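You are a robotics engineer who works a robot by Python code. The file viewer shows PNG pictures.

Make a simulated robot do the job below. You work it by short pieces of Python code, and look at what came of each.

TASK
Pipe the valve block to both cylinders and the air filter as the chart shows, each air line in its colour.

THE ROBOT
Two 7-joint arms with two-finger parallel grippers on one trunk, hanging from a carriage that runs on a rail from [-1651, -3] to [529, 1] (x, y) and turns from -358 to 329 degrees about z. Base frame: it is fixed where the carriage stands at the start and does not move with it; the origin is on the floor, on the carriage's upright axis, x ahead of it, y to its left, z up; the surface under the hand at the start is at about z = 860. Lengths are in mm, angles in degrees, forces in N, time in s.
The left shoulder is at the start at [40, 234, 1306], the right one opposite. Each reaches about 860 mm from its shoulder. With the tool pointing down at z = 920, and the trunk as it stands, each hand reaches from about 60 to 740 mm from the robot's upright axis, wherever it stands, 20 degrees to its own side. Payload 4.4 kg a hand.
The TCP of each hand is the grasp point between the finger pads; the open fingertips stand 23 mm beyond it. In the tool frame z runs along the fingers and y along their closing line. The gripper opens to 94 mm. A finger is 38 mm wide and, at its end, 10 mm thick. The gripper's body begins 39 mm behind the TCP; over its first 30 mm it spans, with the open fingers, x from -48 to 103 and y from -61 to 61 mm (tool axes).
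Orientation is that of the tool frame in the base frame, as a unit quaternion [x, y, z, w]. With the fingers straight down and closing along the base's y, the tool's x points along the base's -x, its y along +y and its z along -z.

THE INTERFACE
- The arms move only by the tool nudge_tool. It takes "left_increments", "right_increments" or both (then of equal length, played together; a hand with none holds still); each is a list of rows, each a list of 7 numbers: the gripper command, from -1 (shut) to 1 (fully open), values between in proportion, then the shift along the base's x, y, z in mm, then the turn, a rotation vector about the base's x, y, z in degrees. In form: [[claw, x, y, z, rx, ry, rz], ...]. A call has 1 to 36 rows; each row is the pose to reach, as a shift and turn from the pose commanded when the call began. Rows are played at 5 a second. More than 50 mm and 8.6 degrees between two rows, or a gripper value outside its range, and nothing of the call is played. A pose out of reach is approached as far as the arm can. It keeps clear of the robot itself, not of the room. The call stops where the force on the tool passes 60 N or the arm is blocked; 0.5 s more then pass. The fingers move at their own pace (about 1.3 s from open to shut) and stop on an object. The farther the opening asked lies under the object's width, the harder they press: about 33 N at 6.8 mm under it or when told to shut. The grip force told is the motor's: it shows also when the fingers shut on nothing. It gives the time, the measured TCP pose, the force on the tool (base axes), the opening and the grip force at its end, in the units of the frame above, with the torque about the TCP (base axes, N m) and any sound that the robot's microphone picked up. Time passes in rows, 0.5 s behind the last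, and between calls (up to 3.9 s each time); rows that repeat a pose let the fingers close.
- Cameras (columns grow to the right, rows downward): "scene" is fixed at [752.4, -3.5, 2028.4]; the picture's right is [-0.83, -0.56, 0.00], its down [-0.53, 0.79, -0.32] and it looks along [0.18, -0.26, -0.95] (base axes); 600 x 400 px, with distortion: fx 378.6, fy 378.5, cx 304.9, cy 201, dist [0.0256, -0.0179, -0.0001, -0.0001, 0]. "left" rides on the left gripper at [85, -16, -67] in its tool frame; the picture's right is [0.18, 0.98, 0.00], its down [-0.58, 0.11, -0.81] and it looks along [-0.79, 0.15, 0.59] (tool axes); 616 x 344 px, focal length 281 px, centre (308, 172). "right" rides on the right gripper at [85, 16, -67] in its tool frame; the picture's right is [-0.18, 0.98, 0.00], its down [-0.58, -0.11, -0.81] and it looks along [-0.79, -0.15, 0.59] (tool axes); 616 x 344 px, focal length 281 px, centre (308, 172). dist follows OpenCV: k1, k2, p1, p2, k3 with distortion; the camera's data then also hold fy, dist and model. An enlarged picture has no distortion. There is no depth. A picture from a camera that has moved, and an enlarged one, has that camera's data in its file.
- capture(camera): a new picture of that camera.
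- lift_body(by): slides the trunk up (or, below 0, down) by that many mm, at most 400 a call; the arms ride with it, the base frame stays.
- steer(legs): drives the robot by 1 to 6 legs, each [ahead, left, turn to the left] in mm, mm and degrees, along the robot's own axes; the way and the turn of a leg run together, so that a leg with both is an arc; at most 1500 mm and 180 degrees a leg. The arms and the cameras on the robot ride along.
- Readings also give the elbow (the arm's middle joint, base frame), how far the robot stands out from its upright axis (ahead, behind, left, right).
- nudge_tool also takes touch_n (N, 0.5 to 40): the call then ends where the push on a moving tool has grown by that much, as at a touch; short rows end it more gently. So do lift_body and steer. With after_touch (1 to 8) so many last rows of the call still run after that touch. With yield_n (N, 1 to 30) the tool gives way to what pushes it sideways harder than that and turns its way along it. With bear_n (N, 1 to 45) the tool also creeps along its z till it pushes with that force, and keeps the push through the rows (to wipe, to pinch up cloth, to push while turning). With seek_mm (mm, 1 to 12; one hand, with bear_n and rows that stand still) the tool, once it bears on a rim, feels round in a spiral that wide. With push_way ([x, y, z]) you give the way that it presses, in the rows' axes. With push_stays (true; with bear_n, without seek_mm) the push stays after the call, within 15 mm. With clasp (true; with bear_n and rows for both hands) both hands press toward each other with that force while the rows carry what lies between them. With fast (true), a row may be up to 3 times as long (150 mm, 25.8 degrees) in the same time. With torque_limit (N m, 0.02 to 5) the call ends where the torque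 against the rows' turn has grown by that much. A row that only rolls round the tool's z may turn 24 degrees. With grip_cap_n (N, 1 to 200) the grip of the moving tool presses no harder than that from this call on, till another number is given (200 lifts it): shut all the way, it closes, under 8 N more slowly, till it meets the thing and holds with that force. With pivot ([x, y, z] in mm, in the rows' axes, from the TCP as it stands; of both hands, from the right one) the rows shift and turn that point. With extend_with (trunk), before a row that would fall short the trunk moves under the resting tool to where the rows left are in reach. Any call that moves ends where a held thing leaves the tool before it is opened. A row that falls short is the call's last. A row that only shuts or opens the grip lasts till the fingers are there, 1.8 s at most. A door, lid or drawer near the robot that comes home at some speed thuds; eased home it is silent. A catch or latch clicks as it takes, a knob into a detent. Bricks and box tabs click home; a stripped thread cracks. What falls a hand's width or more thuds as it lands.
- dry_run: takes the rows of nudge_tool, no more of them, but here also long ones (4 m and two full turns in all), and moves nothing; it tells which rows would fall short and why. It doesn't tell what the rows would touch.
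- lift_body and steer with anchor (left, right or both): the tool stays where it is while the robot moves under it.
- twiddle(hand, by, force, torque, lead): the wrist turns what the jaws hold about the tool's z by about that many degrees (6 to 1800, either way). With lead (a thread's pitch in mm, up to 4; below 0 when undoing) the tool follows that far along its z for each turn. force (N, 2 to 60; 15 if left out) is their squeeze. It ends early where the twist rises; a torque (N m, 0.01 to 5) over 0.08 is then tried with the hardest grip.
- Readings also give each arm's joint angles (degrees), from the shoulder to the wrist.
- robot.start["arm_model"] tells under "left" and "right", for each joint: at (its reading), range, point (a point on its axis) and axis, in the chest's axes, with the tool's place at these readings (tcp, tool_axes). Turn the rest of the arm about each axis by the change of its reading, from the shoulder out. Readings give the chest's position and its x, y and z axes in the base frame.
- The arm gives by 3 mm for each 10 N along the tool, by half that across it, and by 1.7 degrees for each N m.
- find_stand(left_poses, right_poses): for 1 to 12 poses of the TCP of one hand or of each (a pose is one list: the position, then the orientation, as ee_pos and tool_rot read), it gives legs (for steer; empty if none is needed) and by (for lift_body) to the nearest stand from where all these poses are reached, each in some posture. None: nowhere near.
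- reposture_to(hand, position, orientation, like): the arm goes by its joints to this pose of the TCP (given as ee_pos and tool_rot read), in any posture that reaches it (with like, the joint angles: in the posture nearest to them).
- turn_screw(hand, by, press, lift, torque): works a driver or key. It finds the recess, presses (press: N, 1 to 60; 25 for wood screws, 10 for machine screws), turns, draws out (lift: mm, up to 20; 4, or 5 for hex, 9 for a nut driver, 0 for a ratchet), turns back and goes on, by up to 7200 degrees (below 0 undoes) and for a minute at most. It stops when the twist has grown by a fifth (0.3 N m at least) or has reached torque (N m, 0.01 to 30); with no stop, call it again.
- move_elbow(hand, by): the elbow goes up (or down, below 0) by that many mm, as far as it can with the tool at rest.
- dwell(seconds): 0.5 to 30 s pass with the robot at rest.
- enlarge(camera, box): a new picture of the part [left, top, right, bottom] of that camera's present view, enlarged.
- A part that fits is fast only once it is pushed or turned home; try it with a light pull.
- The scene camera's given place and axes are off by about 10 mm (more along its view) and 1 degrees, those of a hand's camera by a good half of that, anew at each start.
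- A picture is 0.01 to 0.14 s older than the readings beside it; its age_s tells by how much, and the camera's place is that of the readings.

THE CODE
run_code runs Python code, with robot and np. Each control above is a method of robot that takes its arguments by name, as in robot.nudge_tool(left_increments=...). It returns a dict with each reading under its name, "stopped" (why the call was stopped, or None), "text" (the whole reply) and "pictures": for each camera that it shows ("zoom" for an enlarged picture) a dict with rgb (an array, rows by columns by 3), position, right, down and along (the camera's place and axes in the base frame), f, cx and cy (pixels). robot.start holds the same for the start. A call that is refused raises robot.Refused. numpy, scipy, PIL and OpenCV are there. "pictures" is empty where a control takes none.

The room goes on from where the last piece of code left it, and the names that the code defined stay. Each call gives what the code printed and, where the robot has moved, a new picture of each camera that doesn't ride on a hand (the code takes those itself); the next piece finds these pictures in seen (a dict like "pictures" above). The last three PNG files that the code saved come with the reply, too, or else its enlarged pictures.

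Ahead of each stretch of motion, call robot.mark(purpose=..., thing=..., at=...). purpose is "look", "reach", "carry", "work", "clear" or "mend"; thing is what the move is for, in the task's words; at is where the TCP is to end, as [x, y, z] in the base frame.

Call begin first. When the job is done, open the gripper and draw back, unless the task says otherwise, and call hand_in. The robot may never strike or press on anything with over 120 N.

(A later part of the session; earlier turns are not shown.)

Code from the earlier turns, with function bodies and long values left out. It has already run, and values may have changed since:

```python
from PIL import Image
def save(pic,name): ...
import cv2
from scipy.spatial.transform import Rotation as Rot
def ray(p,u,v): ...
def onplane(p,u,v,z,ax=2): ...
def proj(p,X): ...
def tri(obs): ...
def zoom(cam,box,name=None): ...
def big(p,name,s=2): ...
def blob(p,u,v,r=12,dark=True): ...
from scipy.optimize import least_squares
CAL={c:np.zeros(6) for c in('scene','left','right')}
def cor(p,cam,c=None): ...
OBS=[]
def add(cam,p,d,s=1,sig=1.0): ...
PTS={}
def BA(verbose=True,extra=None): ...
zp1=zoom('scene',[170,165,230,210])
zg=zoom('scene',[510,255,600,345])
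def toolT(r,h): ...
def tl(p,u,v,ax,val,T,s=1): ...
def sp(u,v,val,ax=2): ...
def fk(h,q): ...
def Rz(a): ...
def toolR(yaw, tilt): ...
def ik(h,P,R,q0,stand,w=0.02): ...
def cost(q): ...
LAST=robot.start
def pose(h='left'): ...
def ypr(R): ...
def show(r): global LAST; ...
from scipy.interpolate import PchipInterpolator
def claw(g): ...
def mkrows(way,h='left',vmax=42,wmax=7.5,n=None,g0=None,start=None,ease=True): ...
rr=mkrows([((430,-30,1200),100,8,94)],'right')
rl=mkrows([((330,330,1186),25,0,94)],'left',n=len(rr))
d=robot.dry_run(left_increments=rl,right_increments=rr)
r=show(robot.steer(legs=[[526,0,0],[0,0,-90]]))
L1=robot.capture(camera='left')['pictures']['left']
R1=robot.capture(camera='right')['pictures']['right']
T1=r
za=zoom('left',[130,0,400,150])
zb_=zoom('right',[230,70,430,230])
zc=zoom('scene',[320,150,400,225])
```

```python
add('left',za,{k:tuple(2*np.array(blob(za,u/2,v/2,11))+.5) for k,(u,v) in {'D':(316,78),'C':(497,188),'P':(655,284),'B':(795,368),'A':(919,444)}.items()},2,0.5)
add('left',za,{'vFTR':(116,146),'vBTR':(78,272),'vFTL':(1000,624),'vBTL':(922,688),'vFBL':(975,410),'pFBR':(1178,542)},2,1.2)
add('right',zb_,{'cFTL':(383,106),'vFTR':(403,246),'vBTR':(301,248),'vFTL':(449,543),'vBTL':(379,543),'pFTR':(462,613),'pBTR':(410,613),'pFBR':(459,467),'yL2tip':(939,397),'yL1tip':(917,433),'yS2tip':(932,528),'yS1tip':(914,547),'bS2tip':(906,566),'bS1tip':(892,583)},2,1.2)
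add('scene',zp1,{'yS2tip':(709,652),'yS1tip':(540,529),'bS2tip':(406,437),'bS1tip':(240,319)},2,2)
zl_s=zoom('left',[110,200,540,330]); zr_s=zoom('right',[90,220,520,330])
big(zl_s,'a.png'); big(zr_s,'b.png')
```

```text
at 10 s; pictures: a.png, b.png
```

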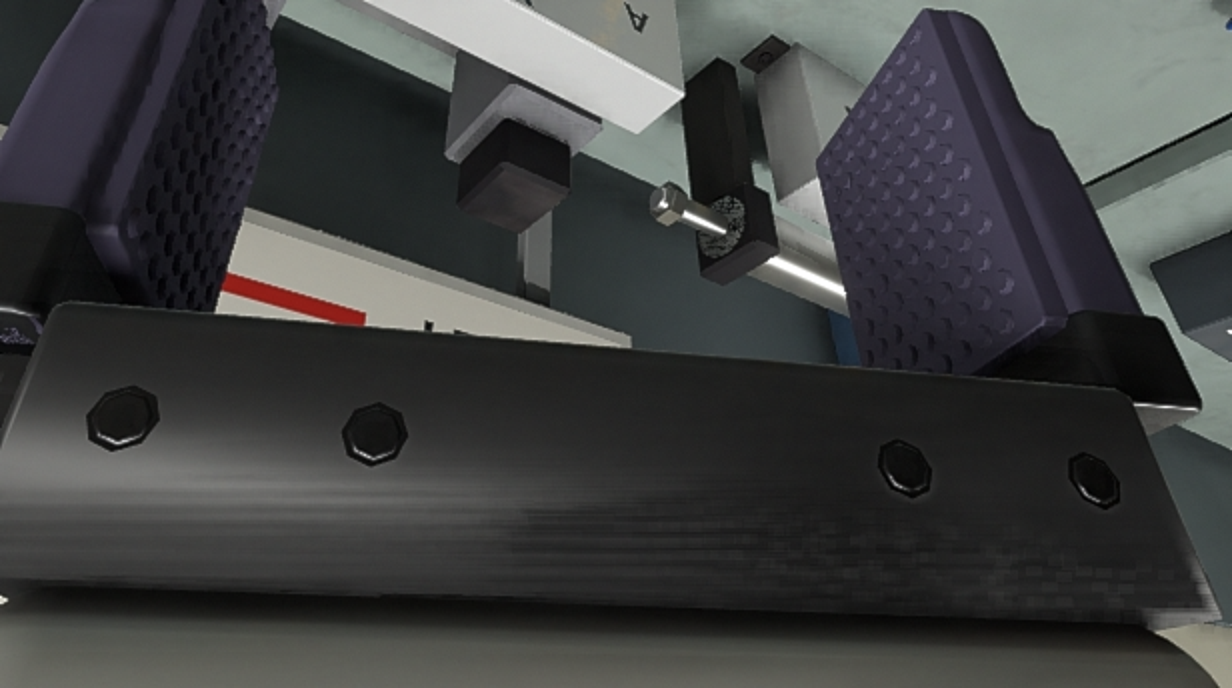

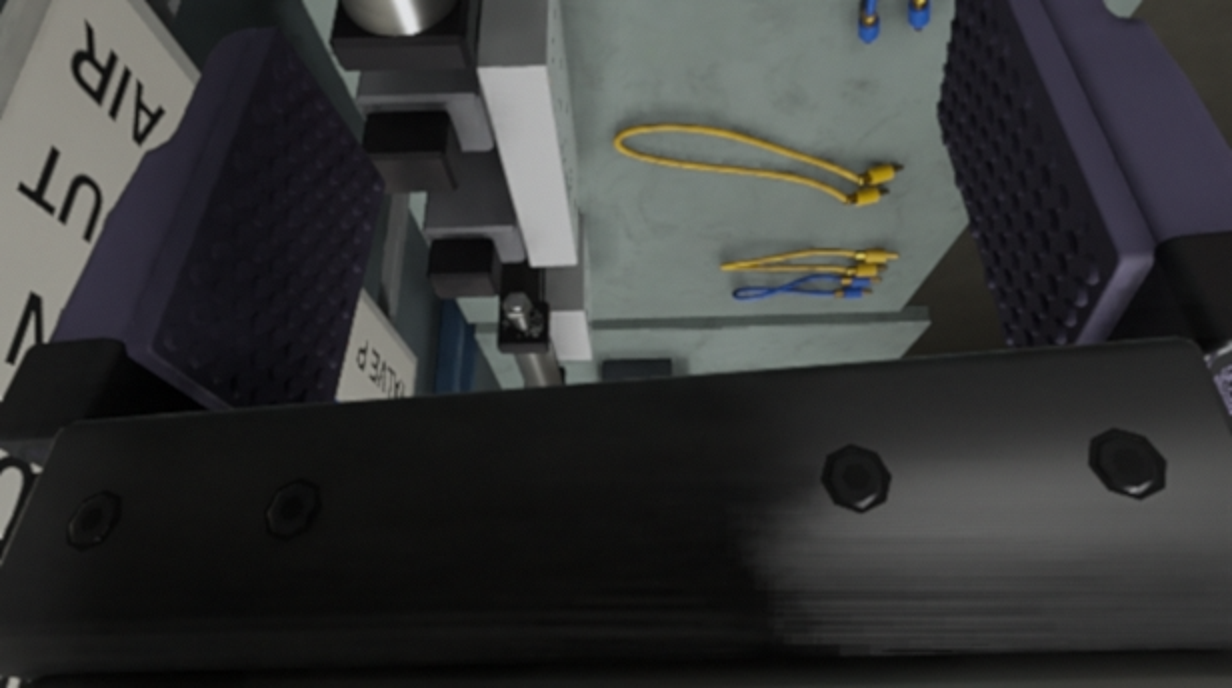

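```python
TOBS=[] # name,sign(y),cam,pic,u,v,sig,T,half gap
def addT(cam,p,T,l,s=2,sig=1.0,hg=0):
    for name,sg,(u,v) in l: TOBS.append((name,sg,cam,{a:b for a,b in p.items() if a!='rgb'},(u+.5)/s-.5,(v+.5)/s-.5,sig,T,hg))
TL1=toolT(T1,'left'); TR1=toolT(T1,'right')
addT('left',zl_s,TL1,[('sa',-1,(123,418)),('sb',-1,(375,433.5)),('sb',1,(904.5,468.5)),('sa',1,(1094.5,480.5))],2,.5)
addT('right',zr_s,TR1,[('sa',-1,(94,520)),('sb',-1,(292.5,509.5)),('sb',1,(856,478)),('sa',1,(1127.5,463.5))],2,.7)
addT('scene',zc,TL1,[('sa',1,(366,353)),('sb',1,(449,366)),('sb',-1,(650,399)),('sa',-1,(732,413))],2,1.5)
addT('scene',zg,toolT(robot.start,'right'),[('sa-',1,(570,457)),('sb-',1,(602,392)),('sa-',-1,(712,177))],2,1.5)
addT('left',L1,TL1,[('tipR',-1,(390,139)),('tipR',1,(866,215))],2,1.0,46.9)
addT('right',R1,TR1,[('tipR',-1,(374,227)),('tipR',1,(860,152))],2,1.0,46.9)
TP={'sa':np.array([24,40,-48.]),'sb':np.array([24,22,-48.]),'tipR':np.array([17,0,22.])}
def BA(verbose=True,extra=None,showpts=None):
    names=sorted({o[0] for o in OBS}); tn=list(TP)
    for n in names:
        if n not in PTS:
            ob=[(cor(o[2],o[1]),o[3],o[4]) for o in OBS if o[0]==n]
            PTS[n]=tri(ob)[0] if len({tuple(np.round(o[0]['position'])) for o in ob})>1 else onplane(*ob[0],900)
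    cams=['scene','left','right']
    # each hand-camera stand gets a small pose noise of its own
    keys=sorted({(o[1],tuple(np.round(o[2]['position']))) for o in OBS if o[1]!='scene'})
    x0=np.r_[np.concatenate([CAL[c] for c in cams]),np.concatenate([PTS[n] for n in names]),np.concatenate([TP[n] for n in tn]),np.zeros(6*len(keys))]
    nb=18+3*len(names); nk=nb+3*len(tn)
    G={}
    for i,o in enumerate(OBS): G.setdefault((o[1],tuple(o[2]['position']),o[2]['f'],o[2]['cx'],o[2]['cy']),[]).append(i)
    G=[(OBS[l[0]][1],OBS[l[0]][2],l,[names.index(OBS[i][0]) for i in l],np.array([OBS[i][3:5] for i in l]),np.array([OBS[i][5] for i in l]),keys.index((OBS[l[0]][1],tuple(np.round(OBS[l[0]][2]['position'])))) if OBS[l[0]][1]!='scene' else -1) for l in G.values()]
    def res(x,split=False):
        C={c:x[6*i:6*i+6] for i,c in enumerate(cams)}; PP=x[18:nb].reshape(-1,3); P=dict(zip(names,PP)); Q=dict(zip(tn,x[nb:nk].reshape(-1,3))); N=x[nk:].reshape(-1,6)
        E=np.zeros((len(OBS),2))
        for cam,p,l,idx,uv,s,k in G:
            q=cor(p,cam,C[cam]+(N[k] if k>=0 else 0)); d=PP[idx]-q['position']; w=d@q['along']
            E[l]=(np.c_[q['cx']+q['f']*(d@q['right'])/w,q['cy']+q['f']*(d@q['down'])/w]-uv)/s[:,None]
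        r=list(E.ravel())
        for n,sg,cam,p,u,v,s,T,hg in TOBS:
            X=Q[n.rstrip('-')]*[-1 if n.endswith('-') else 1,sg,1]+[0,sg*hg,0]
            r+=list((proj(cor(p,cam,C[cam]),T[0]+T[1]@X)-[u,v])/s)
        no=len(r)
        r+=list((N/[.4,.4,.4,.08,.08,.08]).ravel())
        r+=list((Q['tipR']-[17.5,0,22.3])/[1.5,.5,.7])
        r+=list(C['scene']/[10,10,15,1,1,1])+list(C['left']/[5,5,7,.6,.6,.6])+list(C['right']/[5,5,7,.6,.6,.6])
        def same(l,ax,s):
            l=[P[k][ax] for k in l if k in P]; return list((np.array(l)-np.mean(l))/s)
        r+=same(['fFBL','fFBR','cFBL','cFBR','vFBL','pFBR','pFBL'],2,.5)
        r+=same(['A','B','P','C','D'],2,.1)+same(['PO','PI'],2,.1)+same(['CO','CI'],2,.1)
        for b in 'fcvp':
            r+=same([b+k for k in('FTL','FTR','BTL','BTR')],2,.4)
            for s_ in 'LR':
                if b+'FT'+s_ in P and b+'FB'+s_ in P: r+=list((P[b+'FT'+s_]-P[b+'FB'+s_])[:2]/.6)
        for b,l in(('f',['F']),('c',['CO','CI']),('v',list('ABPCD')),('p',['PO','PI'])):
            a,c=P[b+'FTL'],P[b+'FTR']
            for k in l: r.append((P[k][1]-(a[1]+(c[1]-a[1])*(P[k][0]-a[0])/(c[0]-a[0])))/.5)
        if extra: r+=list(extra(C,P))
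        return (np.array(r),no) if split else np.array(r)
    sol=least_squares(res,x0,loss='soft_l1',f_scale=2,x_scale='jac',max_nfev=25)
    x=sol.x
    for i,c in enumerate(cams): CAL[c]=x[6*i:6*i+6]
    for i,n in enumerate(names): PTS[n]=x[18+3*i:21+3*i]
    for i,n in enumerate(tn): TP[n]=x[nb+3*i:nb+3*i+3]
    r,no=res(x,True); cov=np.linalg.pinv(sol.jac.T@sol.jac); sd=np.sqrt(np.diag(cov))
    if verbose:
        print('rms',np.sqrt((r[:no]**2).mean()),TP)
        for i,c in enumerate(cams): print(c,np.round(CAL[c],2).tolist(),np.round(sd[6*i:6*i+6],2).tolist())
        for i,n in enumerate(names):
            if showpts is None or n in showpts: print(n,PTS[n],sd[18+3*i:21+3*i])
        for o,e in zip(OBS+TOBS,r[:no].reshape(-1,2)):
            if np.abs(e).max()>2.5: print('big',o[0],o[1],e)
import time; t=time.time(); BA(); print(time.time()-t)
zgc=cor(zg,'scene'); T=toolT(robot.start,'right')
for nm,uv,ax,val in [('fingertip front',(412,520),2,23),('rail front bottom corner',(537,485),2,-39),('box bottom front corner',(532,315),0,-48),('box top front corner',(622,305),0,-48),('box other top',(675,200),0,-48),('box other bottom',(580,212),0,-48),('box back bottom',(600,365),0,-TP['sa'][0]),('box back top',(690,357),0,-27)]:
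    print(nm,tl(zgc,*uv,ax,val,T,2))
```

```text
rms 0.4067189855693788 {'sa': array([ 26.2,  39.1, -47.7]), 'sb': array([ 26.2,  21.4, -47.7]), 'tipR': array([18.8,  0.7, 22.4])}
scene [1.15, -7.78, -9.68, -1.21, -0.58, -1.0] [1.81, 1.81, 2.14, 0.11, 0.12, 0.08]
left [-2.39, 0.47, -3.85, -0.36, -0.14, -0.06] [0.19, 0.89, 0.83, 0.12, 0.1, 0.06]
right [-0.2, 0.92, 0.03, 0.96, -0.35, -0.06] [0.24, 0.89, 0.82, 0.11, 0.1, 0.08]
A [ 983.2 -470.6  902.6] [1.2 1.  1.7]
B [ 931.3 -470.6  902.6] [1.1 1.  1.7]
C [ 827.6 -470.6  902.6] [0.9 0.9 1.6]
CI [ 575.3 -471.   902.2] [0.7 0.7 1.7]
CO [ 645.1 -470.9  902.2] [0.7 0.7 1.7]
D [ 775.8 -470.7  902.6] [0.8 0.8 1.7]
F [ 410.7 -471.4  902.1] [0.6 0.8 1.9]
P [ 879.5 -470.6  902.6] [0.9 0.9 1.7]
PI [1164.3 -471.2  900.3] [1.8 1.4 2.4]
PO [1234.2 -471.   900.4] [2.1 1.5 2.4]
bS1tip [1341.8 -117.6  869.2] [3.1 1.4 3.6]
bS2tip [1300.  -117.4  871.7] [2.8 1.4 3.5]
cFBL [ 674.2 -471.7  863.5] [0.9 0.9 1.9]
cFBR [ 545.9 -471.3  863.5] [0.8 0.8 1.8]
cFTL [ 674.  -471.3  969.9] [0.8 0.7 1.5]
cFTR [ 546.  -471.2  970. ] [0.7 0.7 1.5]
fBTL [ 450.4 -510.5  969.8] [0.7 0.9 1.7]
fBTR [ 371.2 -510.4  969.7] [0.6 0.9 1.7]
fFBL [ 450.1 -471.8  863.5] [0.7 0.8 1.8]
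fFBR [ 371.7 -471.8  863.3] [0.8 0.9 1.9]
fFTL [ 449.9 -471.6  969.7] [0.7 0.7 1.6]
fFTR [ 371.4 -471.8  969.6] [0.6 0.8 1.7]
pBTR [1123.8 -508.5  969.8] [1.8 1.6 1.9]
pFBL [1271.4 -470.9  863.4] [2.2 1.6 1.9]
pFBR [1124.1 -471.3  863.4] [1.7 1.3 1.9]
pFTL [1271.4 -470.9  969.8] [2.2 1.6 2. ]
pFTR [1124.  -471.4  969.9] [1.7 1.3 1.9]
vBTL [1013.  -510.   970.2] [1.3 1.2 1.6]
vBTR [ 745.6 -509.6  970.1] [0.8 0.9 1.5]
vFBL [1012.8 -470.6  863.2] [1.4 1.1 1.8]
vFTL [1013.  -470.6  970.2] [1.3 1.1 1.5]
vFTR [ 746.1 -471.   970.1] [0.8 0.8 1.5]
yL1tip [1087.4 -164.8  865.8] [2.1 1.2 2.3]
yL2tip [1042.3 -163.5  864.9] [1.9 1.2 2.2]
yS1tip [1269.5 -118.3  868.3] [2.7 1.4 3.4]
yS2tip [1227.1 -117.5  871.9] [2.5 1.3 3.3]
big pBTR right [-3.   0.3]
5.767803192138672
fingertip front [-19.7  50.6  23. ]
rail front bottom corner [-25.8  46.4 -39. ]
box bottom front corner [-48.   15.4 -49.5]
box top front corner [-48.   15.9 -85.4]
box other top [-48.  -12.6 -85.3]
box other bottom [-48.  -14.  -47.2]
box back bottom [-26.2  13.3 -40.7]
box back top [-27.   14.4 -77.4]
at 10 s; pictures: none, as the robot has not moved
```

```python
TZ=863.4; TILT=11
def go(way,g0=None,dry=True,vmax=42,wmax=7.5,n=None,ease=True,**kw):
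    rows=mkrows(way,vmax=vmax,wmax=wmax,n=n,g0=g0,ease=ease)
    if dry:
        d=robot.dry_run(left_increments=rows)
        if 'every row is in reach' not in d['text']: print('DRY',d['text']); return None
    return show(robot.nudge_tool(left_increments=rows,**kw))
def cap(c): return robot.capture(camera=c)['pictures'][c]
rows=mkrows([((1150,-215,1030),10,TILT,60),((1342,-172,945),91,TILT,36)],g0=94); print(len(rows),robot.dry_run(left_increments=rows)['text'])
robot.mark(purpose='reach',thing='short blue air line',at=[1150,-215,1030])
r=go([((1150,-215,1030),10,TILT,60)],g0=94)
L2=cap('left'); T2=LAST; big(L2,'a.png')
```

```text
23 every row is in reach
t 14.1 stopped None | L [1150.7 -213.5 1027.9] [9.81, 10.84, 0.11] F [-0.2, -0.1, -1.4] T [0.01, 0.01, -0.01] gap 59.8 grip 0.0 q [65.1, 111.9, -95.5, 114.6, 74.5, -63.3, 108.6] el [1108.9, 61.9, 1352.6]
{"left joints allow a turn about the tool's z of": [280.0, -60.0]}
at 14 s; pictures: scene, a.png
```

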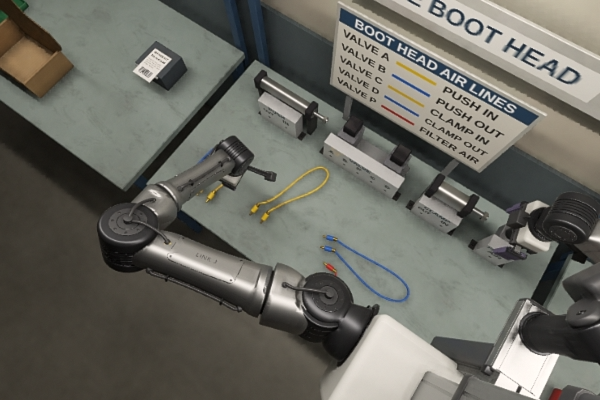

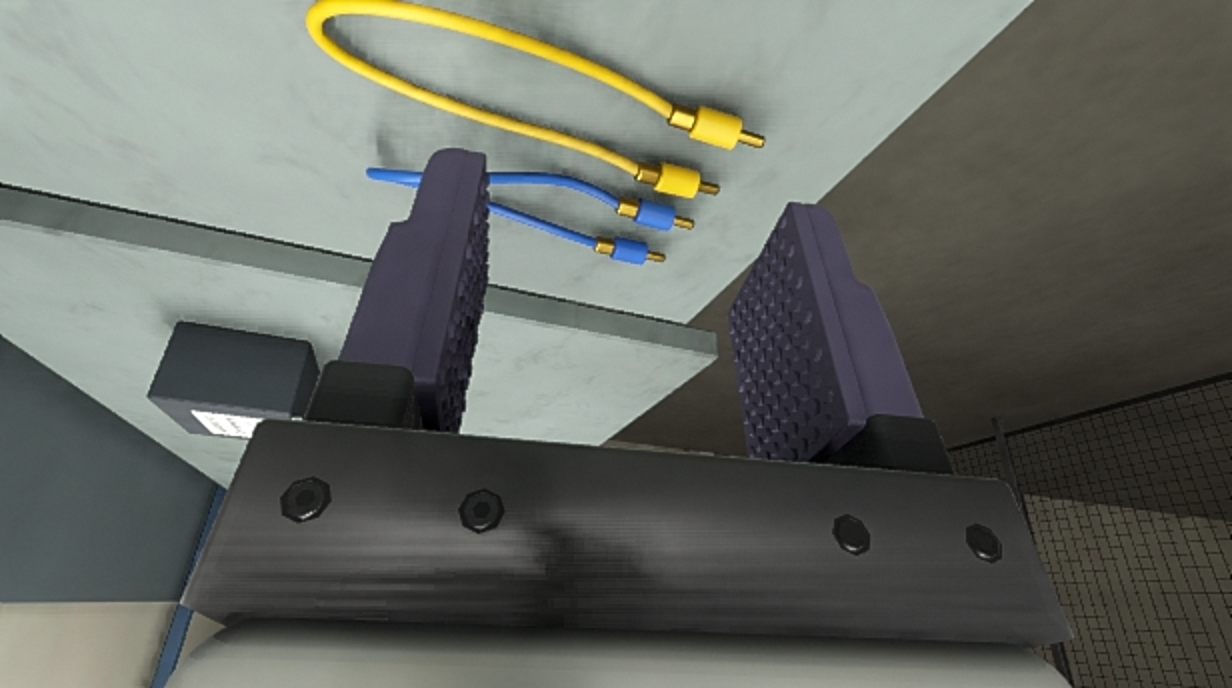

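```python
z2=zoom('left',[280,45,400,140]); big(z2,'a.png')
z2r=zoom('right',[320,160,440,235]); big(z2r,'b.png')
```

```text
at 14 s; pictures: a.png, b.png
```

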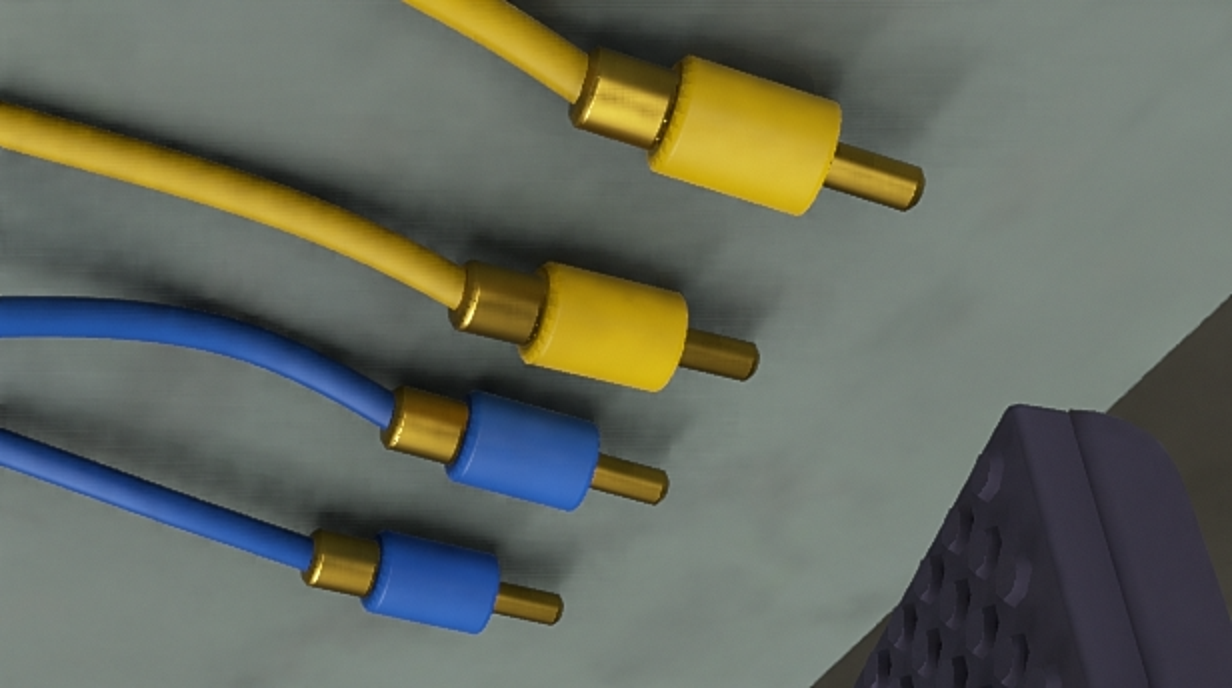

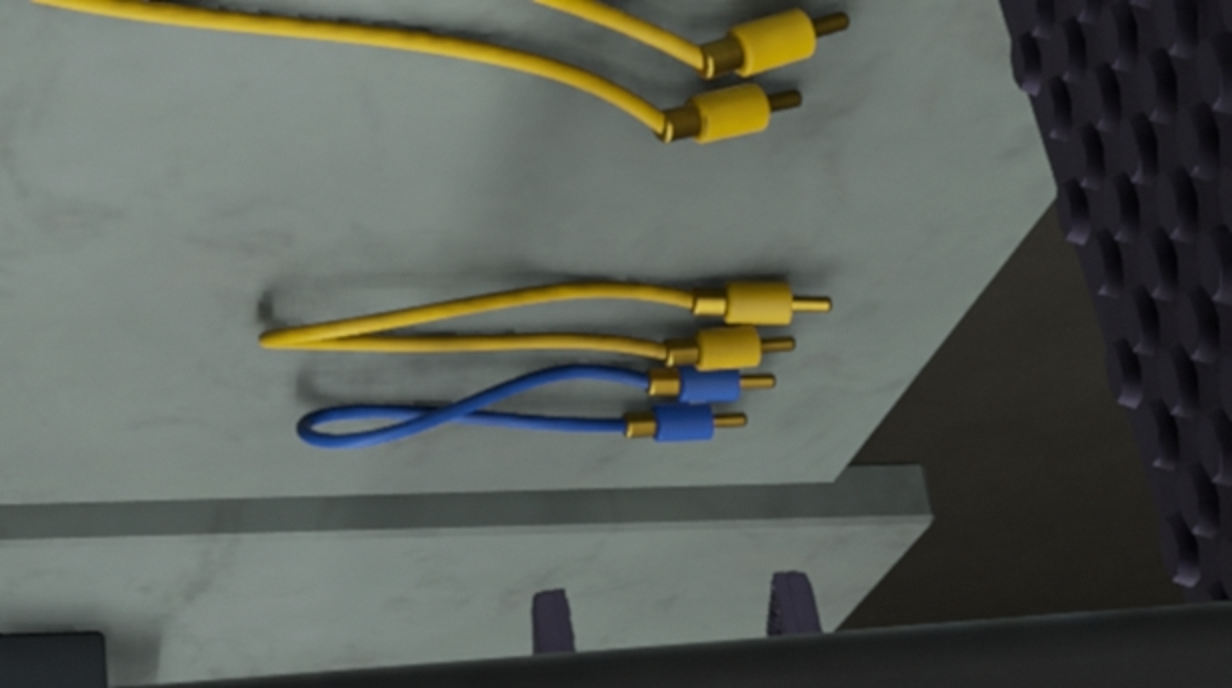

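```python
from scipy.ndimage import map_coordinates, gaussian_filter
DIM=np.array([14.,21.,12.5,2.75,7.4,5.0]) # pin, sleeve, ferrule lengths; radii
def dirv(yaw,pitch): y,p=np.radians([yaw,pitch]); return np.array([np.cos(y)*np.cos(p),np.sin(y)*np.cos(p),np.sin(p)])
def frame(x):
    d=dirv(x[3],x[4]); a=np.cross([0,0,1],d); a/=np.linalg.norm(a); return d,a,np.cross(d,a)
def P3(x,D,c,t,phi,inset=0):
    d,a,b=frame(x); e=np.r_[0,np.cumsum(D[:3])]; c=np.asarray(c); s=e[c]+t*D[c]; r=D[3+c]-inset
    return x[:3]-np.outer(s,d)+r[:,None]*(np.outer(np.cos(phi),a)+np.outer(np.sin(phi),b))
def pj(p,X):
    d=X-p['position']; w=d@p['along']; return np.c_[p['cx']+p['f']*(d@p['right'])/w,p['cy']+p['f']*(d@p['down'])/w]
def hulls(p,x,D):
    ph=np.linspace(0,2*np.pi,40,endpoint=False)
    return [cv2.convexHull(pj(p,P3(x,D,np.full(80,c),np.repeat([0.,1.],40),np.r_[ph,ph])).astype(np.float32)) for c in range(3)]
def chroma(p):
    f=p['rgb'].astype(float); mx=f.max(2); mn=f.min(2); return gaussian_filter((mx-mn)/(mx+25),0.7)
def samples(p,x,D):
    d,a,b=frame(x); H=hulls(p,x,D); out=[]; e=np.r_[0,np.cumsum(D[:3])]
    for c in range(3):
        v=p['position']-(x[:3]-d*(e[c]+D[c]/2)); va,vb=v@a,v@b; rho=np.hypot(va,vb)
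        if rho<D[3+c]*1.2: continue
        p0=np.arctan2(vb,va); dp=np.arccos(D[3+c]/rho)
        for sg in(1,-1):
            for t in np.linspace(.14,.86,7 if c==1 else 5): out.append((c,t,p0+sg*dp,0,0))
        for t in(0,1):
            if (c,t) in((0,1),(2,0),(2,1)): continue
            facing=((p['position']-(x[:3]-d*(e[c]+t*D[c])))@d)*(1 if t==0 else -1)>0
            for u in np.linspace(-.7,.7,9 if c==1 else 5):
                out.append((c,t,(p0+np.pi+u*(np.pi-dp)) if facing else p0+u*dp,1,.3))
    o=np.array(out); c=o[:,0].astype(int); uv=pj(p,P3(x,D,c,o[:,1],o[:,2],o[:,4]))
    tg=np.where(o[:,3:4]>0,pj(p,P3(x,D,c,o[:,1],o[:,2]+.01,o[:,4])),pj(p,P3(x,D,c,o[:,1]+.01,o[:,2])))-uv
    n=np.c_[tg[:,1],-tg[:,0]]; n/=np.linalg.norm(n,axis=1)[:,None]
    cen=np.array([h[:,0].mean(0) for h in H]); n*=np.sign(((uv-cen[c])*n).sum(1))[:,None]
    sc=p['f']/((x[:3]-p['position'])@p['along'])
    ok=np.array([all(cv2.pointPolygonTest(H[j],(float(q[0]),float(q[1])),True)<-.6*sc for j in range(3) if j!=ci) for q,ci in zip(uv,c)])
    h,w=p['rgb'].shape[:2]; ok&=(uv[:,0]>3)&(uv[:,0]<w-4)&(uv[:,1]>3)&(uv[:,1]<h-4)
    return o[ok],uv[ok],n[ok],sc
def fitplug(views,x0,D=None,freeD=False,prior=None,iters=(2.5,2,1.2,.8,.8),verbose=True):
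    D=DIM.copy() if D is None else D.copy(); x=np.array(x0,float); ch=[chroma(p) for p in views]
    for rad in iters:
        M=[]
        for p,g in zip(views,ch):
            o,uv,n,sc=samples(p,x,D); R=max(rad*sc,2.5); ts=np.arange(-R,R+.01,.25)
            Q=uv[:,None,:]+ts[None,:,None]*n[:,None,:]
            val=lambda Q:map_coordinates(g,[Q[...,1],Q[...,0]],order=1,mode='nearest')
            vi,vo=val(Q-n[:,None,:]*1.),val(Q+n[:,None,:]*1.); gr=vi-vo; k=gr.argmax(1); i=np.arange(len(k))
            good=(gr[i,k]>.07)&(k>0)&(k<len(ts)-1)&(val(Q[i,k]+n*3)<.33)
            M.append((p,o[good],Q[i,k][good],n[good],sc))
        def f(z):
            DD=z[5:] if freeD else D; r=[]
            for p,o,q,n,sc in M:
                if len(o): r+=list(((pj(p,P3(z[:5],DD,o[:,0].astype(int),o[:,1],o[:,2],o[:,4]))-q)*n).sum(1)/max(.7,.12*sc))
            if freeD: r+=list((z[5:]-D)/1.)
            r+=list((z[:5]-x)/[20,20,20,30,30])
            if prior: r+=list(prior(z[:5]))
            return np.array(r)
        s=least_squares(f,np.r_[x,D] if freeD else x,loss='soft_l1'); x=s.x[:5]
        if freeD: D=s.x[5:]
    if verbose: print('plug',np.round(x,1),'n',[len(m[1]) for m in M],'rms',round(float(np.sqrt((s.fun**2).mean())),2),'sleeve z',round((x[:3]-dirv(x[3],x[4])*(D[0]+D[1]/2))[2],1),np.round(D,2).tolist() if freeD else '')
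    return (x,D) if freeD else x
def overlay(views,xs,name,extra=()):
    ims=[]
    for p in views:
        im=cv2.resize(p['rgb'],None,fx=2,fy=2,interpolation=cv2.INTER_CUBIC)
        for x in xs:
            for h in hulls(p,x,DIM): cv2.polylines(im,[np.int32((h*2+.5)*8)],True,(0,255,0),1,cv2.LINE_AA,3)
        for X in extra:
            u,v=pj(p,np.array([X],float))[0]*2+.5; cv2.drawMarker(im,(int(round(u)),int(round(v))),(255,0,255),cv2.MARKER_CROSS,14,1)
        ims.append(cv2.copyMakeBorder(im,0,0,0,1232-im.shape[1],0))
    Image.fromarray(np.vstack(ims)).save(name)
add('left',z2,{'yS2tip':(921,189),'yS1tip':(756,362),'bS2tip':(665,487),'bS1tip':(561,610)},2,1.2)
add('right',z2r,{'yS2tip':(831,304),'yS1tip':(794,344),'bS2tip':(775,381),'bS1tip':(746,420),'yL2tip':(848,19),'yL1tip':(801,97)},2,1.2)
addT('left',L2,toolT(T2,'left'),[('tipR',-1,(485,153)),('tipR',1,(790,202))],2,1.0,29.9)
BA(showpts=['A','D','CO','F','PO','vFTL','vFBL','bS1tip','bS2tip','yS1tip','yS2tip','yL1tip','yL2tip'])
V=[cor(z2,'left'),cor(zp1,'scene')]; PL={}
for k in('bS1','bS2','yS1','yS2'):
    PL[k],D=fitplug(V,[*PTS[k+'tip'],91,0],freeD=True)
overlay(V,PL.values(),'a.png')
```

```text
rms 0.4547351086072278 {'sa': array([ 26.3,  39.1, -48.3]), 'sb': array([ 26.4,  21.4, -48.3]), 'tipR': array([18.1,  1.1, 22.4])}
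scene [1.58, -8.22, -10.03, -1.25, -0.61, -1.03] [1.64, 1.78, 1.55, 0.1, 0.1, 0.07]
left [-2.4, 0.89, -4.29, -0.32, -0.1, -0.06] [0.16, 0.87, 0.81, 0.11, 0.1, 0.06]
right [-0.24, 1.32, -0.37, 0.96, -0.35, -0.05] [0.18, 0.86, 0.8, 0.09, 0.07, 0.07]
A [ 983.3 -470.1  903. ] [0.9 0.7 1.5]
CO [ 645.2 -470.7  902.6] [0.6 0.6 1.6]
D [ 775.8 -470.4  903. ] [0.6 0.6 1.5]
F [ 410.8 -471.3  902.3] [0.6 0.8 1.9]
PO [1234.2 -470.4  900.7] [1.6 1.  2.4]
bS1tip [1341.1 -116.9  870.4] [1.9 1.1 2.1]
bS2tip [1300.  -116.9  871.6] [1.7 1.1 2. ]
vFBL [1012.8 -470.1  863.5] [1.1 0.8 1.8]
vFTL [1013.  -470.   970.7] [1.  0.7 1.5]
yL1tip [1087.2 -164.3  866.3] [1.6 1.  1.9]
yL2tip [1041.9 -162.8  865.6] [1.4 0.9 1.8]
yS1tip [1268.8 -117.6  870.2] [1.6 1.1 2. ]
yS2tip [1226.6 -116.7  873.7] [1.3 1.  2. ]
big pBTR right [-3.   0.2]
plug [1341.9 -116.9  869.8   90.1   -1.7] n [43, 47] rms 0.71 sleeve z 870.5 [14.63, 21.14, 12.5, 2.73, 7.38, 4.92]
plug [1300.6 -116.9  871.4   91.     0.8] n [43, 47] rms 0.86 sleeve z 871.0 [14.68, 20.9, 12.55, 2.81, 7.34, 4.94]
plug [1268.9 -118.6  870.5   91.2   -2.4] n [43, 43] rms 1.11 sleeve z 871.5 [13.63, 21.18, 12.65, 2.78, 7.51, 4.93]
plug [1225.8 -118.4  875.3   95.2    5.2] n [43, 32] rms 0.69 sleeve z 873.1 [14.17, 20.79, 12.47, 2.77, 7.48, 4.91]
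at 14 s; pictures: a.png
```

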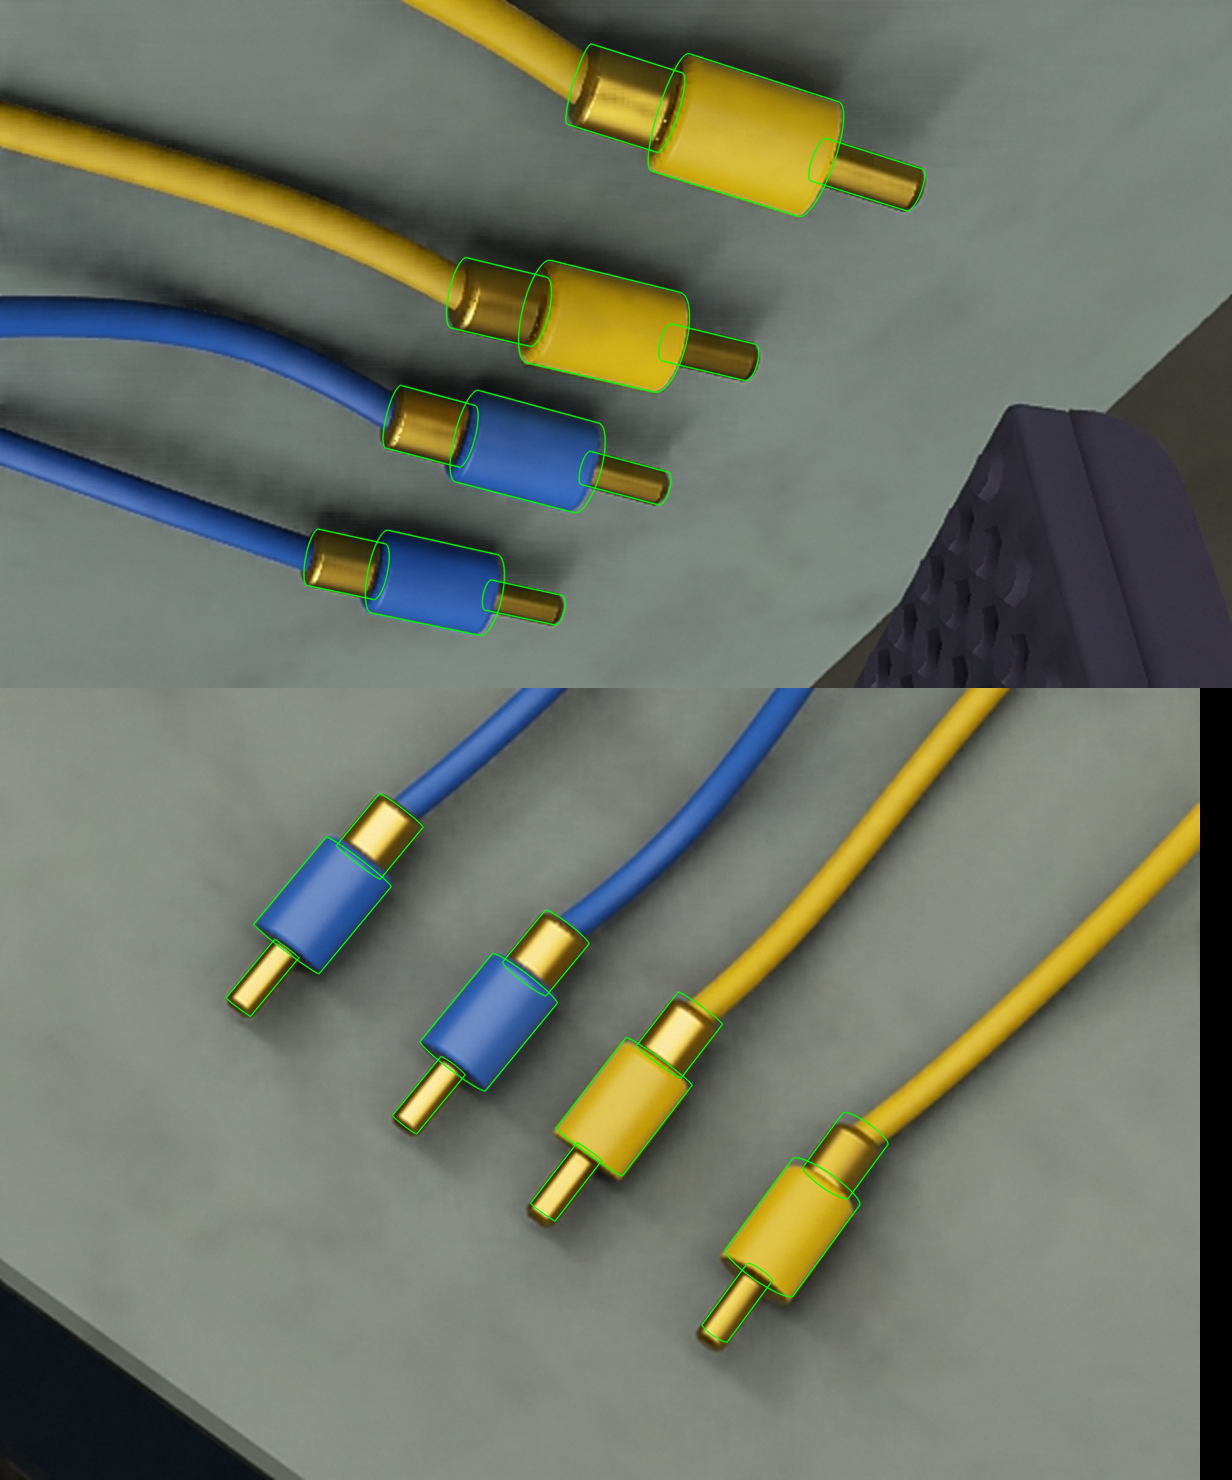

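```python
def grasp_pose(x,tilt=TILT,back=2.0,zt=None):
    d=dirv(x[3],0); t=np.radians(tilt)
    front=x[:3]-dirv(x[3],x[4])*DIM[0]
    P=front-d*(back+18.5*np.cos(t)+22.5*np.sin(t)); P[2]=(TZ if zt is None else zt)+0.6+22.7*np.cos(t)+18*np.sin(t)
    return P
G=grasp_pose(PL['bS1']); print(G)
Hh=G-toolR(90,TILT)[:,2]*45
robot.mark(purpose='reach',thing='short blue air line',at=G.tolist())
r=go([(Hh,90,TILT,36)],g0=60)
L3=cap('left'); T3=LAST; big(L3,'a.png')
```

```text
[1342.  -155.3  889.7]
t 17.3 stopped None | L [1343.3 -165.8  936.2] [89.98, 10.95, -0.24] F [0.2, 0.5, 0.5] T [0.01, 0.02, 0.0] gap 36.3 grip 0.1 q [62.0, 90.9, -114.7, 53.8, 117.8, -57.6, 134.5] el [1122.3, -51.8, 1287.4]
{"left joints allow a turn about the tool's z of": [300.0, -30.0]}
at 17 s; pictures: scene, a.png
```

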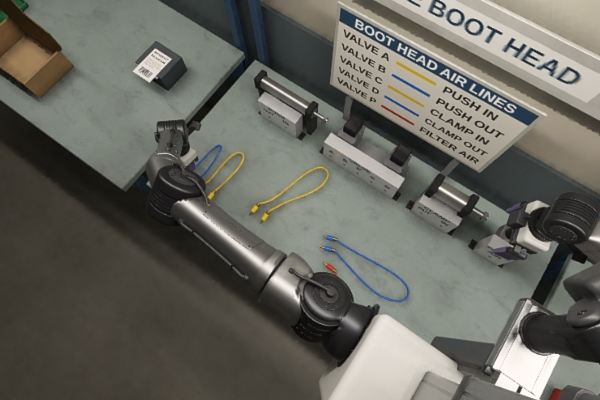

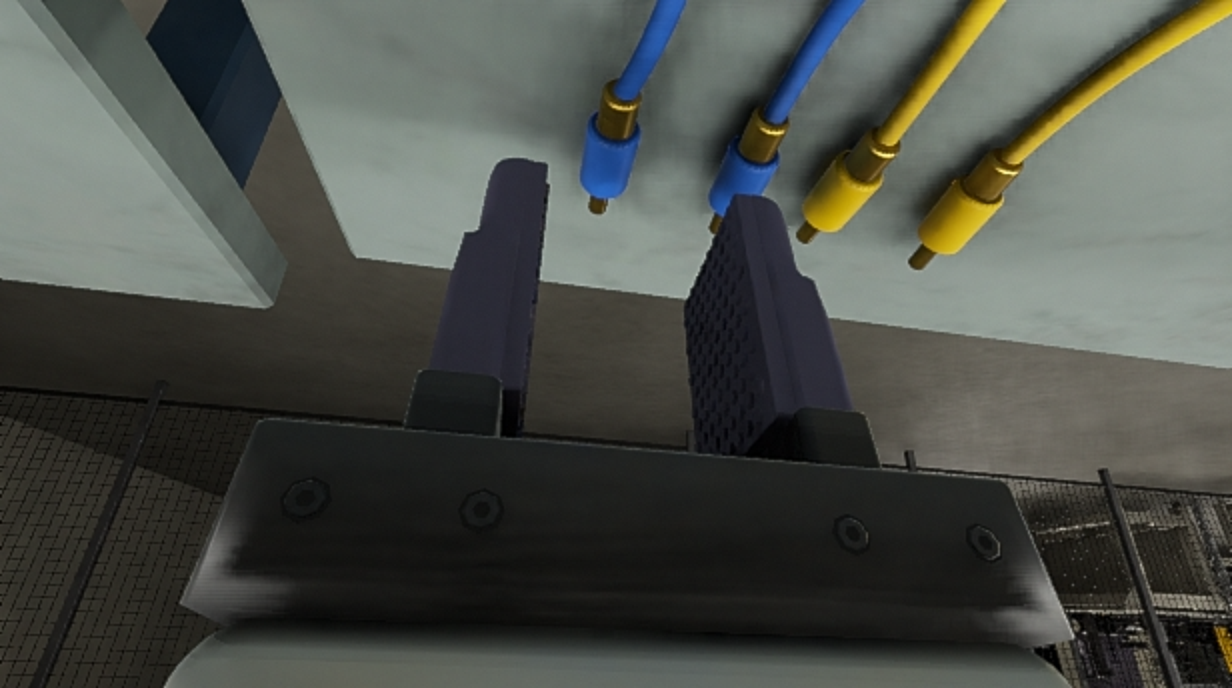

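```python
z3=zoom('left',[270,25,520,150]); z3r=zoom('right',[340,185,420,235])
V=[cor(z3,'left'),cor(z2,'left'),cor(zp1,'scene')]
overlay([V[0],cor(z3r,'right')],PL.values(),'a.png')
for k in('bS1','yS1','yS2'): 
    PL[k]=fitplug(V,PL[k]); fitplug(V[:1],PL[k],prior=lambda x,k=k:[(x[2]-PL[k][2])/.2])
```

```text
plug [1341.7 -117.5  870.1   90.5   -1.2] n [1, 43, 43] rms 0.59 sleeve z 870.6 
plug [1345.1 -118.9  869.3   90.6   -0.5] n [37] rms 0.88 sleeve z 869.5 
plug [1268.9 -118.7  870.5   90.9   -2.7] n [0, 43, 36] rms 0.68 sleeve z 871.7 
plug [1268.9 -118.7  870.5   90.9   -2.7] n [0] rms 0.0 sleeve z 871.7 
plug [1225.6 -118.6  875.6   95.7    5.7] n [0, 45, 30] rms 0.63 sleeve z 873.1 
plug [1225.6 -118.6  875.6   95.7    5.7] n [0] rms 0.0 sleeve z 873.1
at 17 s; pictures: a.png
```

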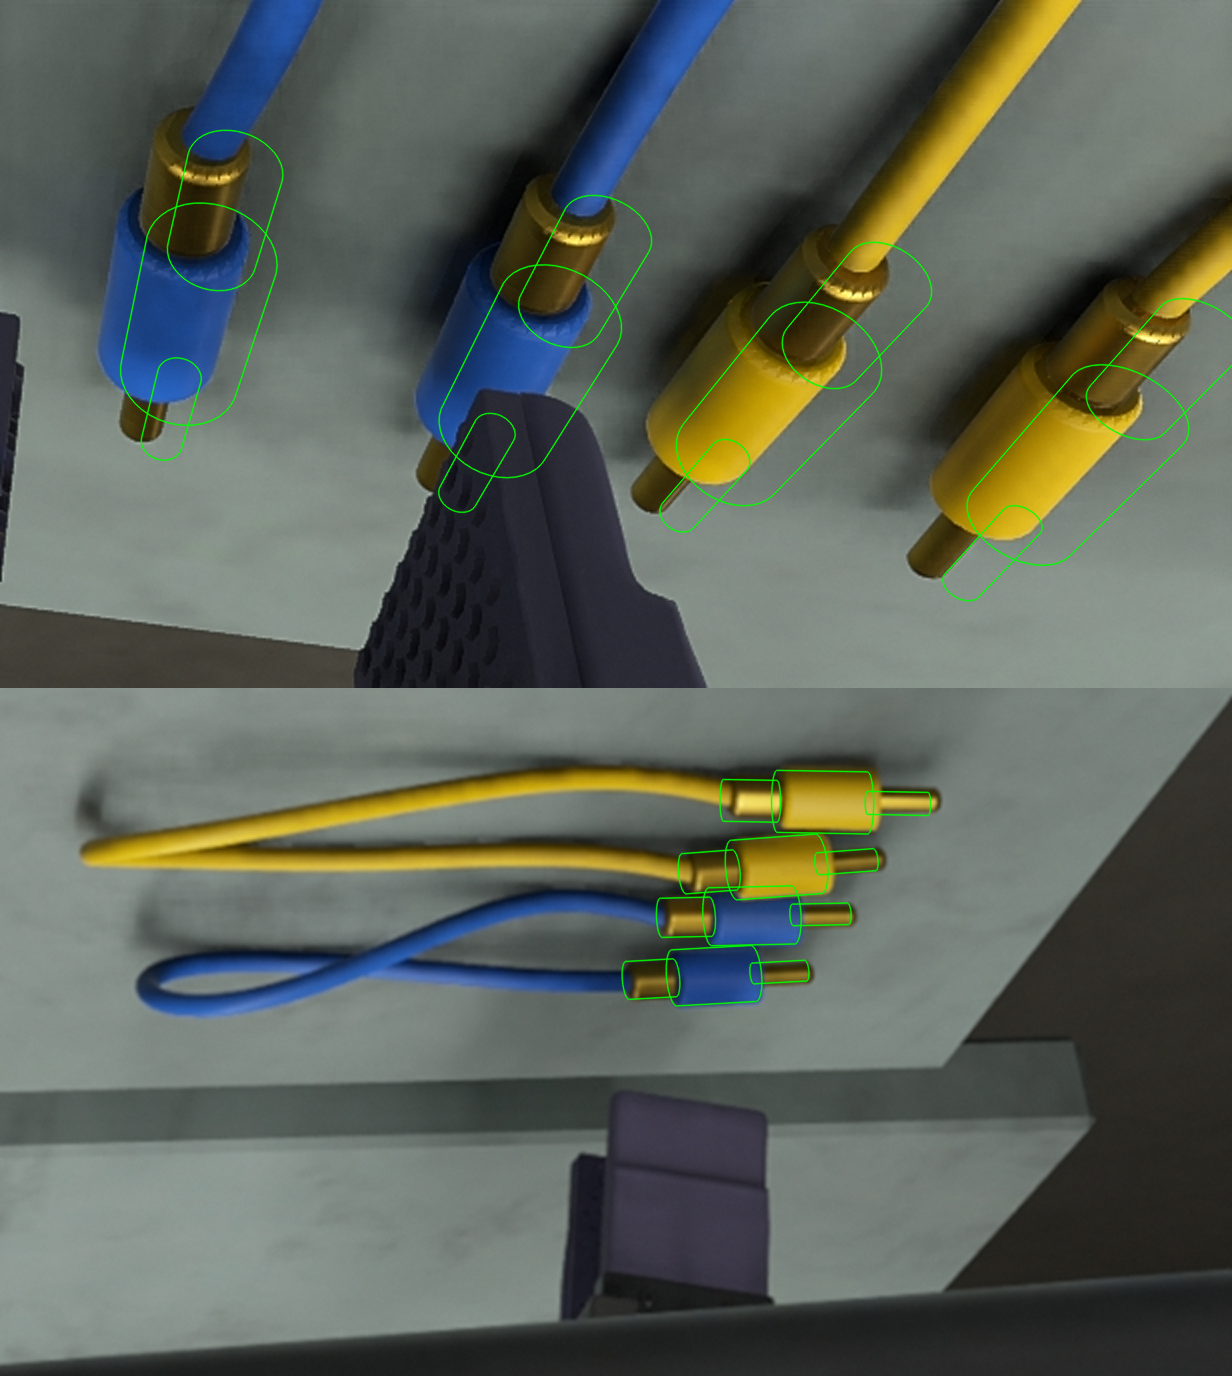

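```python
import inspect
def addplug(cam,z,k,x,sig=.7):
    q=cor(z,cam); d=dirv(x[3],x[4])
    uv=pj(q,np.array([x[:3]-d*7,x[:3]-d*35])); add(cam,z,{k+'_a':uv[0],k+'_b':uv[1]},1,sig)
    PTS.setdefault(k+'_a',x[:3]-d*7); PTS.setdefault(k+'_b',x[:3]-d*35)
for cam,z,off,ks in(('left',z3,[3.4,-1.5,-.8,0,0],['bS1','yS1','yS2']),('left',z2,[0]*5,['bS1','bS2','yS1','yS2']),('scene',zp1,[0,1,0,0,0],['bS1','bS2','yS1','yS2']),('right',z3r,[0,1.2,0,0,0],['yS2','bS1'])):
    xs=[]
    for k in ks:
        x0=PL[k]+off; x=fitplug([cor(z,cam)],x0,prior=lambda x:[(x[2]-x0[2])/1.5,(x[4]-x0[4])/2,(x[3]-x0[3])/3]); addplug(cam,z,k,x); xs.append(x)
    if z is z3: overlay([cor(z,cam)],xs,'a.png')
addT('left',L3,toolT(T3,'left'),[('tipR',-1,(546,163)),('tipR',1,(735,195))],2,1.0,18.1)
POSE_SIG=np.array([.8,.8,.8,.14,.14,.14])
src=open('/dev/null').read()
```

```text
plug [1345.  -117.9  868.4   90.5   -0.6] n [37] rms 0.46 sleeve z 868.7 
plug [1272.6 -118.1  867.7   91.2   -2.5] n [33] rms 0.67 sleeve z 868.8 
plug [1230.2 -117.6  871.9   95.2    5.8] n [36] rms 0.58 sleeve z 869.4 
plug [1341.3 -117.7  870.4   91.1   -0.8] n [43] rms 0.33 sleeve z 870.7 
plug [1301.  -117.2  871.3   92.4    2.3] n [43] rms 0.45 sleeve z 870.3 
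plug [1268.4 -119.   871.    91.    -2.7] n [43] rms 0.55 sleeve z 872.2 
plug [1225.4 -118.7  875.8   96.1    6.2] n [45] rms 0.35 sleeve z 873.2 
plug [1341.3 -116.9  870.9   89.5   -3.1] n [47] rms 0.92 sleeve z 872.2 
plug [1300.  -116.7  872.2   89.4   -3.2] n [47] rms 0.95 sleeve z 873.6 
plug [1268.1 -117.   872.1   89.9   -5. ] n [46] rms 0.88 sleeve z 874.2 
plug [1225.1 -116.4  876.8   94.9    4.2] n [44] rms 0.7 sleeve z 875.0 
plug [1219.7 -118.6  877.4   94.7    5.4] n [42] rms 0.69 sleeve z 875.1 
plug [1343.7 -115.7  869.9   90.6   -0.8] n [39] rms 0.57 sleeve z 870.2
at 17 s; pictures: a.png
```

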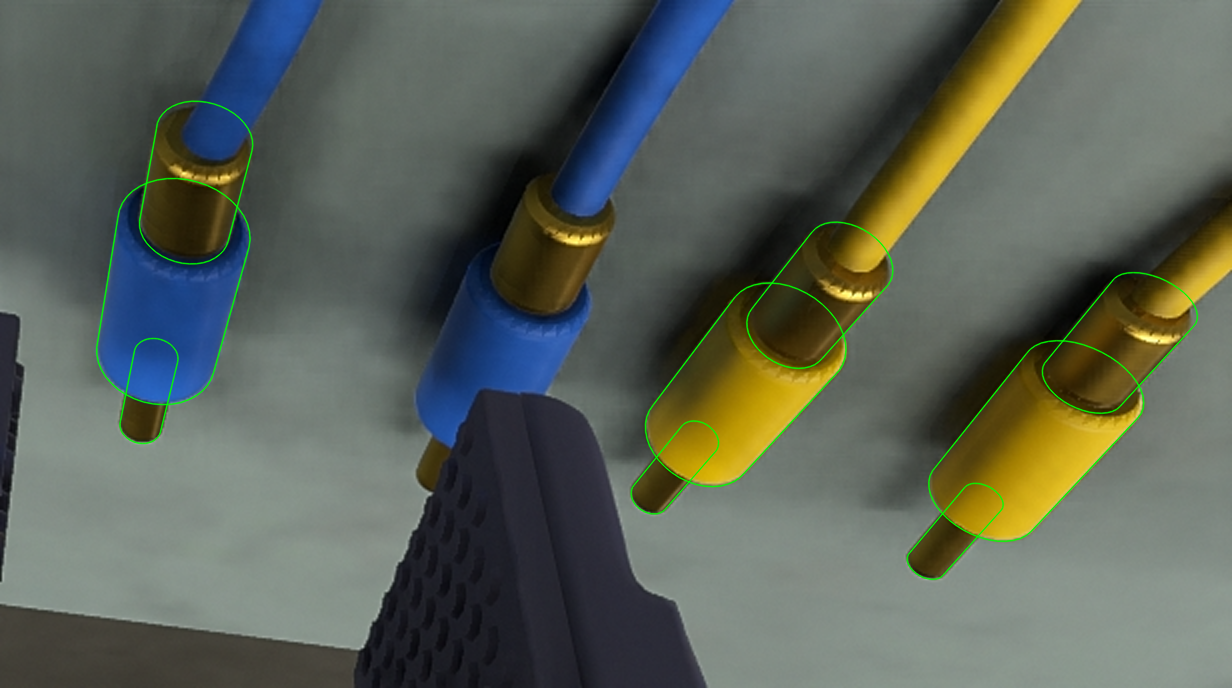

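```python
c=BA.__code__
def patch(code):
    return code.replace(co_consts=tuple((.8,.8,.8,.14,.14,.14) if k==(.4,.4,.4,.08,.08,.08) else (patch(k) if hasattr(k,'co_consts') else k) for k in code.co_consts))
BA.__code__=patch(c)
BA(showpts=['A','D','CO','F','PO','vFTL','vFBL','bS1_a','bS1_b','bS2_a','bS2_b','yS1_a','yS1_b','yS2_a','yS2_b'])
x=fitplug([cor(z3,'left')],PL['bS1']+[2,-1,0,0,0]); print(x)
x=fitplug([cor(z3,'left')],x,prior=lambda x:[(x[2]-870.3)/.2,(x[4]+1)/1]); print(x)
x2=fitplug([cor(z2,'left')],PL['bS1'],prior=lambda x:[(x[2]-870.3)/.2,(x[4]+1)/1]); print(x2)
```

```text
rms 0.5242442048048371 {'sa': array([ 26.1,  39.2, -48.3]), 'sb': array([ 26.2,  21.5, -48.3]), 'tipR': array([18.4,  1. , 22.4])}
scene [2.62, -7.79, -11.67, -1.2, -0.69, -1.02] [1.34, 1.91, 1.38, 0.1, 0.08, 0.06]
left [-2.48, 0.96, -4.28, -0.33, -0.1, -0.06] [0.18, 0.82, 0.7, 0.12, 0.1, 0.07]
right [-0.16, 1.43, -0.41, 1.0, -0.37, -0.07] [0.19, 0.82, 0.69, 0.1, 0.09, 0.08]
A [ 984.4 -470.6  902.2] [0.6 0.7 1.4]
CO [ 645.6 -471.1  901.9] [0.6 0.7 1.5]
D [ 776.4 -470.8  902.2] [0.5 0.6 1.4]
F [ 410.9 -471.6  901.4] [0.6 0.9 1.7]
PO [1236.1 -471.2  899.8] [1.2 1.  2.2]
bS1_a [1344.6 -123.9  868. ] [0.8 0.8 1.4]
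bS1_b [1344.9 -152.1  868.4] [0.8 0.8 1.4]
bS2_a [1303.1 -123.7  869.3] [0.8 0.8 1.4]
bS2_b [1303.9 -152.   868.5] [0.9 0.7 1.4]
vFBL [1014.  -470.7  862.6] [0.8 0.8 1.6]
vFTL [1014.1 -470.6  970. ] [0.8 0.7 1.3]
yS1_a [1271.9 -124.3  867.8] [0.7 0.7 1.3]
yS1_b [1272.5 -152.5  869. ] [0.7 0.7 1.3]
yS2_a [1229.4 -123.6  870.9] [0.7 0.7 1.3]
yS2_b [1232.2 -151.7  868.1] [0.7 0.7 1.3]
big pBTR right [-3.2  0.3]
big tipR 1 [ 1.3 -2.9]
big tipR -1 [-1.3  3.1]
plug [1345.  -117.5  868.3   90.5   -0.5] n [37] rms 0.44 sleeve z 868.5 
[1345.  -117.5  868.3   90.5   -0.5]
plug [1345.2 -118.9  869.4   90.6   -0.7] n [37] rms 0.89 sleeve z 869.7 
[1345.2 -118.9  869.4   90.6   -0.7]
plug [1341.7 -117.6  870.3   91.1   -0.8] n [43] rms 0.32 sleeve z 870.6 
[1341.7 -117.6  870.3   91.1   -0.8]
at 17 s; pictures: none, as the robot has not moved
```

```python
PL['bS1']=np.array([1344.9,-117.4,868.2,90.5,-.6])
G=grasp_pose(PL['bS1'],zt=861); print(G)
r=go([(G+[0,-1,12],90.5,TILT,34),(G+[0,0,-3],90.5,TILT,32)],g0=36,vmax=4,touch_n=3)
z4=zoom('left',[230,50,430,190]); z4r=zoom('right',[350,185,420,225])
overlay([cor(z4,'left'),cor(z4r,'right')],[PL['bS1']],'a.png')
```

```text
[1345.2 -155.9  887.3]
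t 21.1 stopped stopped in row 16 (left hand): the force on the tool changed by as much as was asked; the commanded pose now lies on the row's line, as far along as the tool got | L [1343.4 -155.1  886.9] [90.42, 11.37, 0.12] F [-0.6, -0.3, 1.0] T [0.01, -0.01, 0.01] gap 32.8 grip 0.1 q [52.1, 83.5, -118.9, 45.2, 133.7, -52.0, 127.1] el [1114.2, -85.1, 1254.3]
{"left joints allow a turn about the tool's z of": [300.0, -40.0], 'stopped in row 16 (left hand)': "the force on the tool changed by as much as was asked; the commanded pose now lies on the row's line, as far along as the tool got"}
at 21 s; pictures: scene, a.png
```

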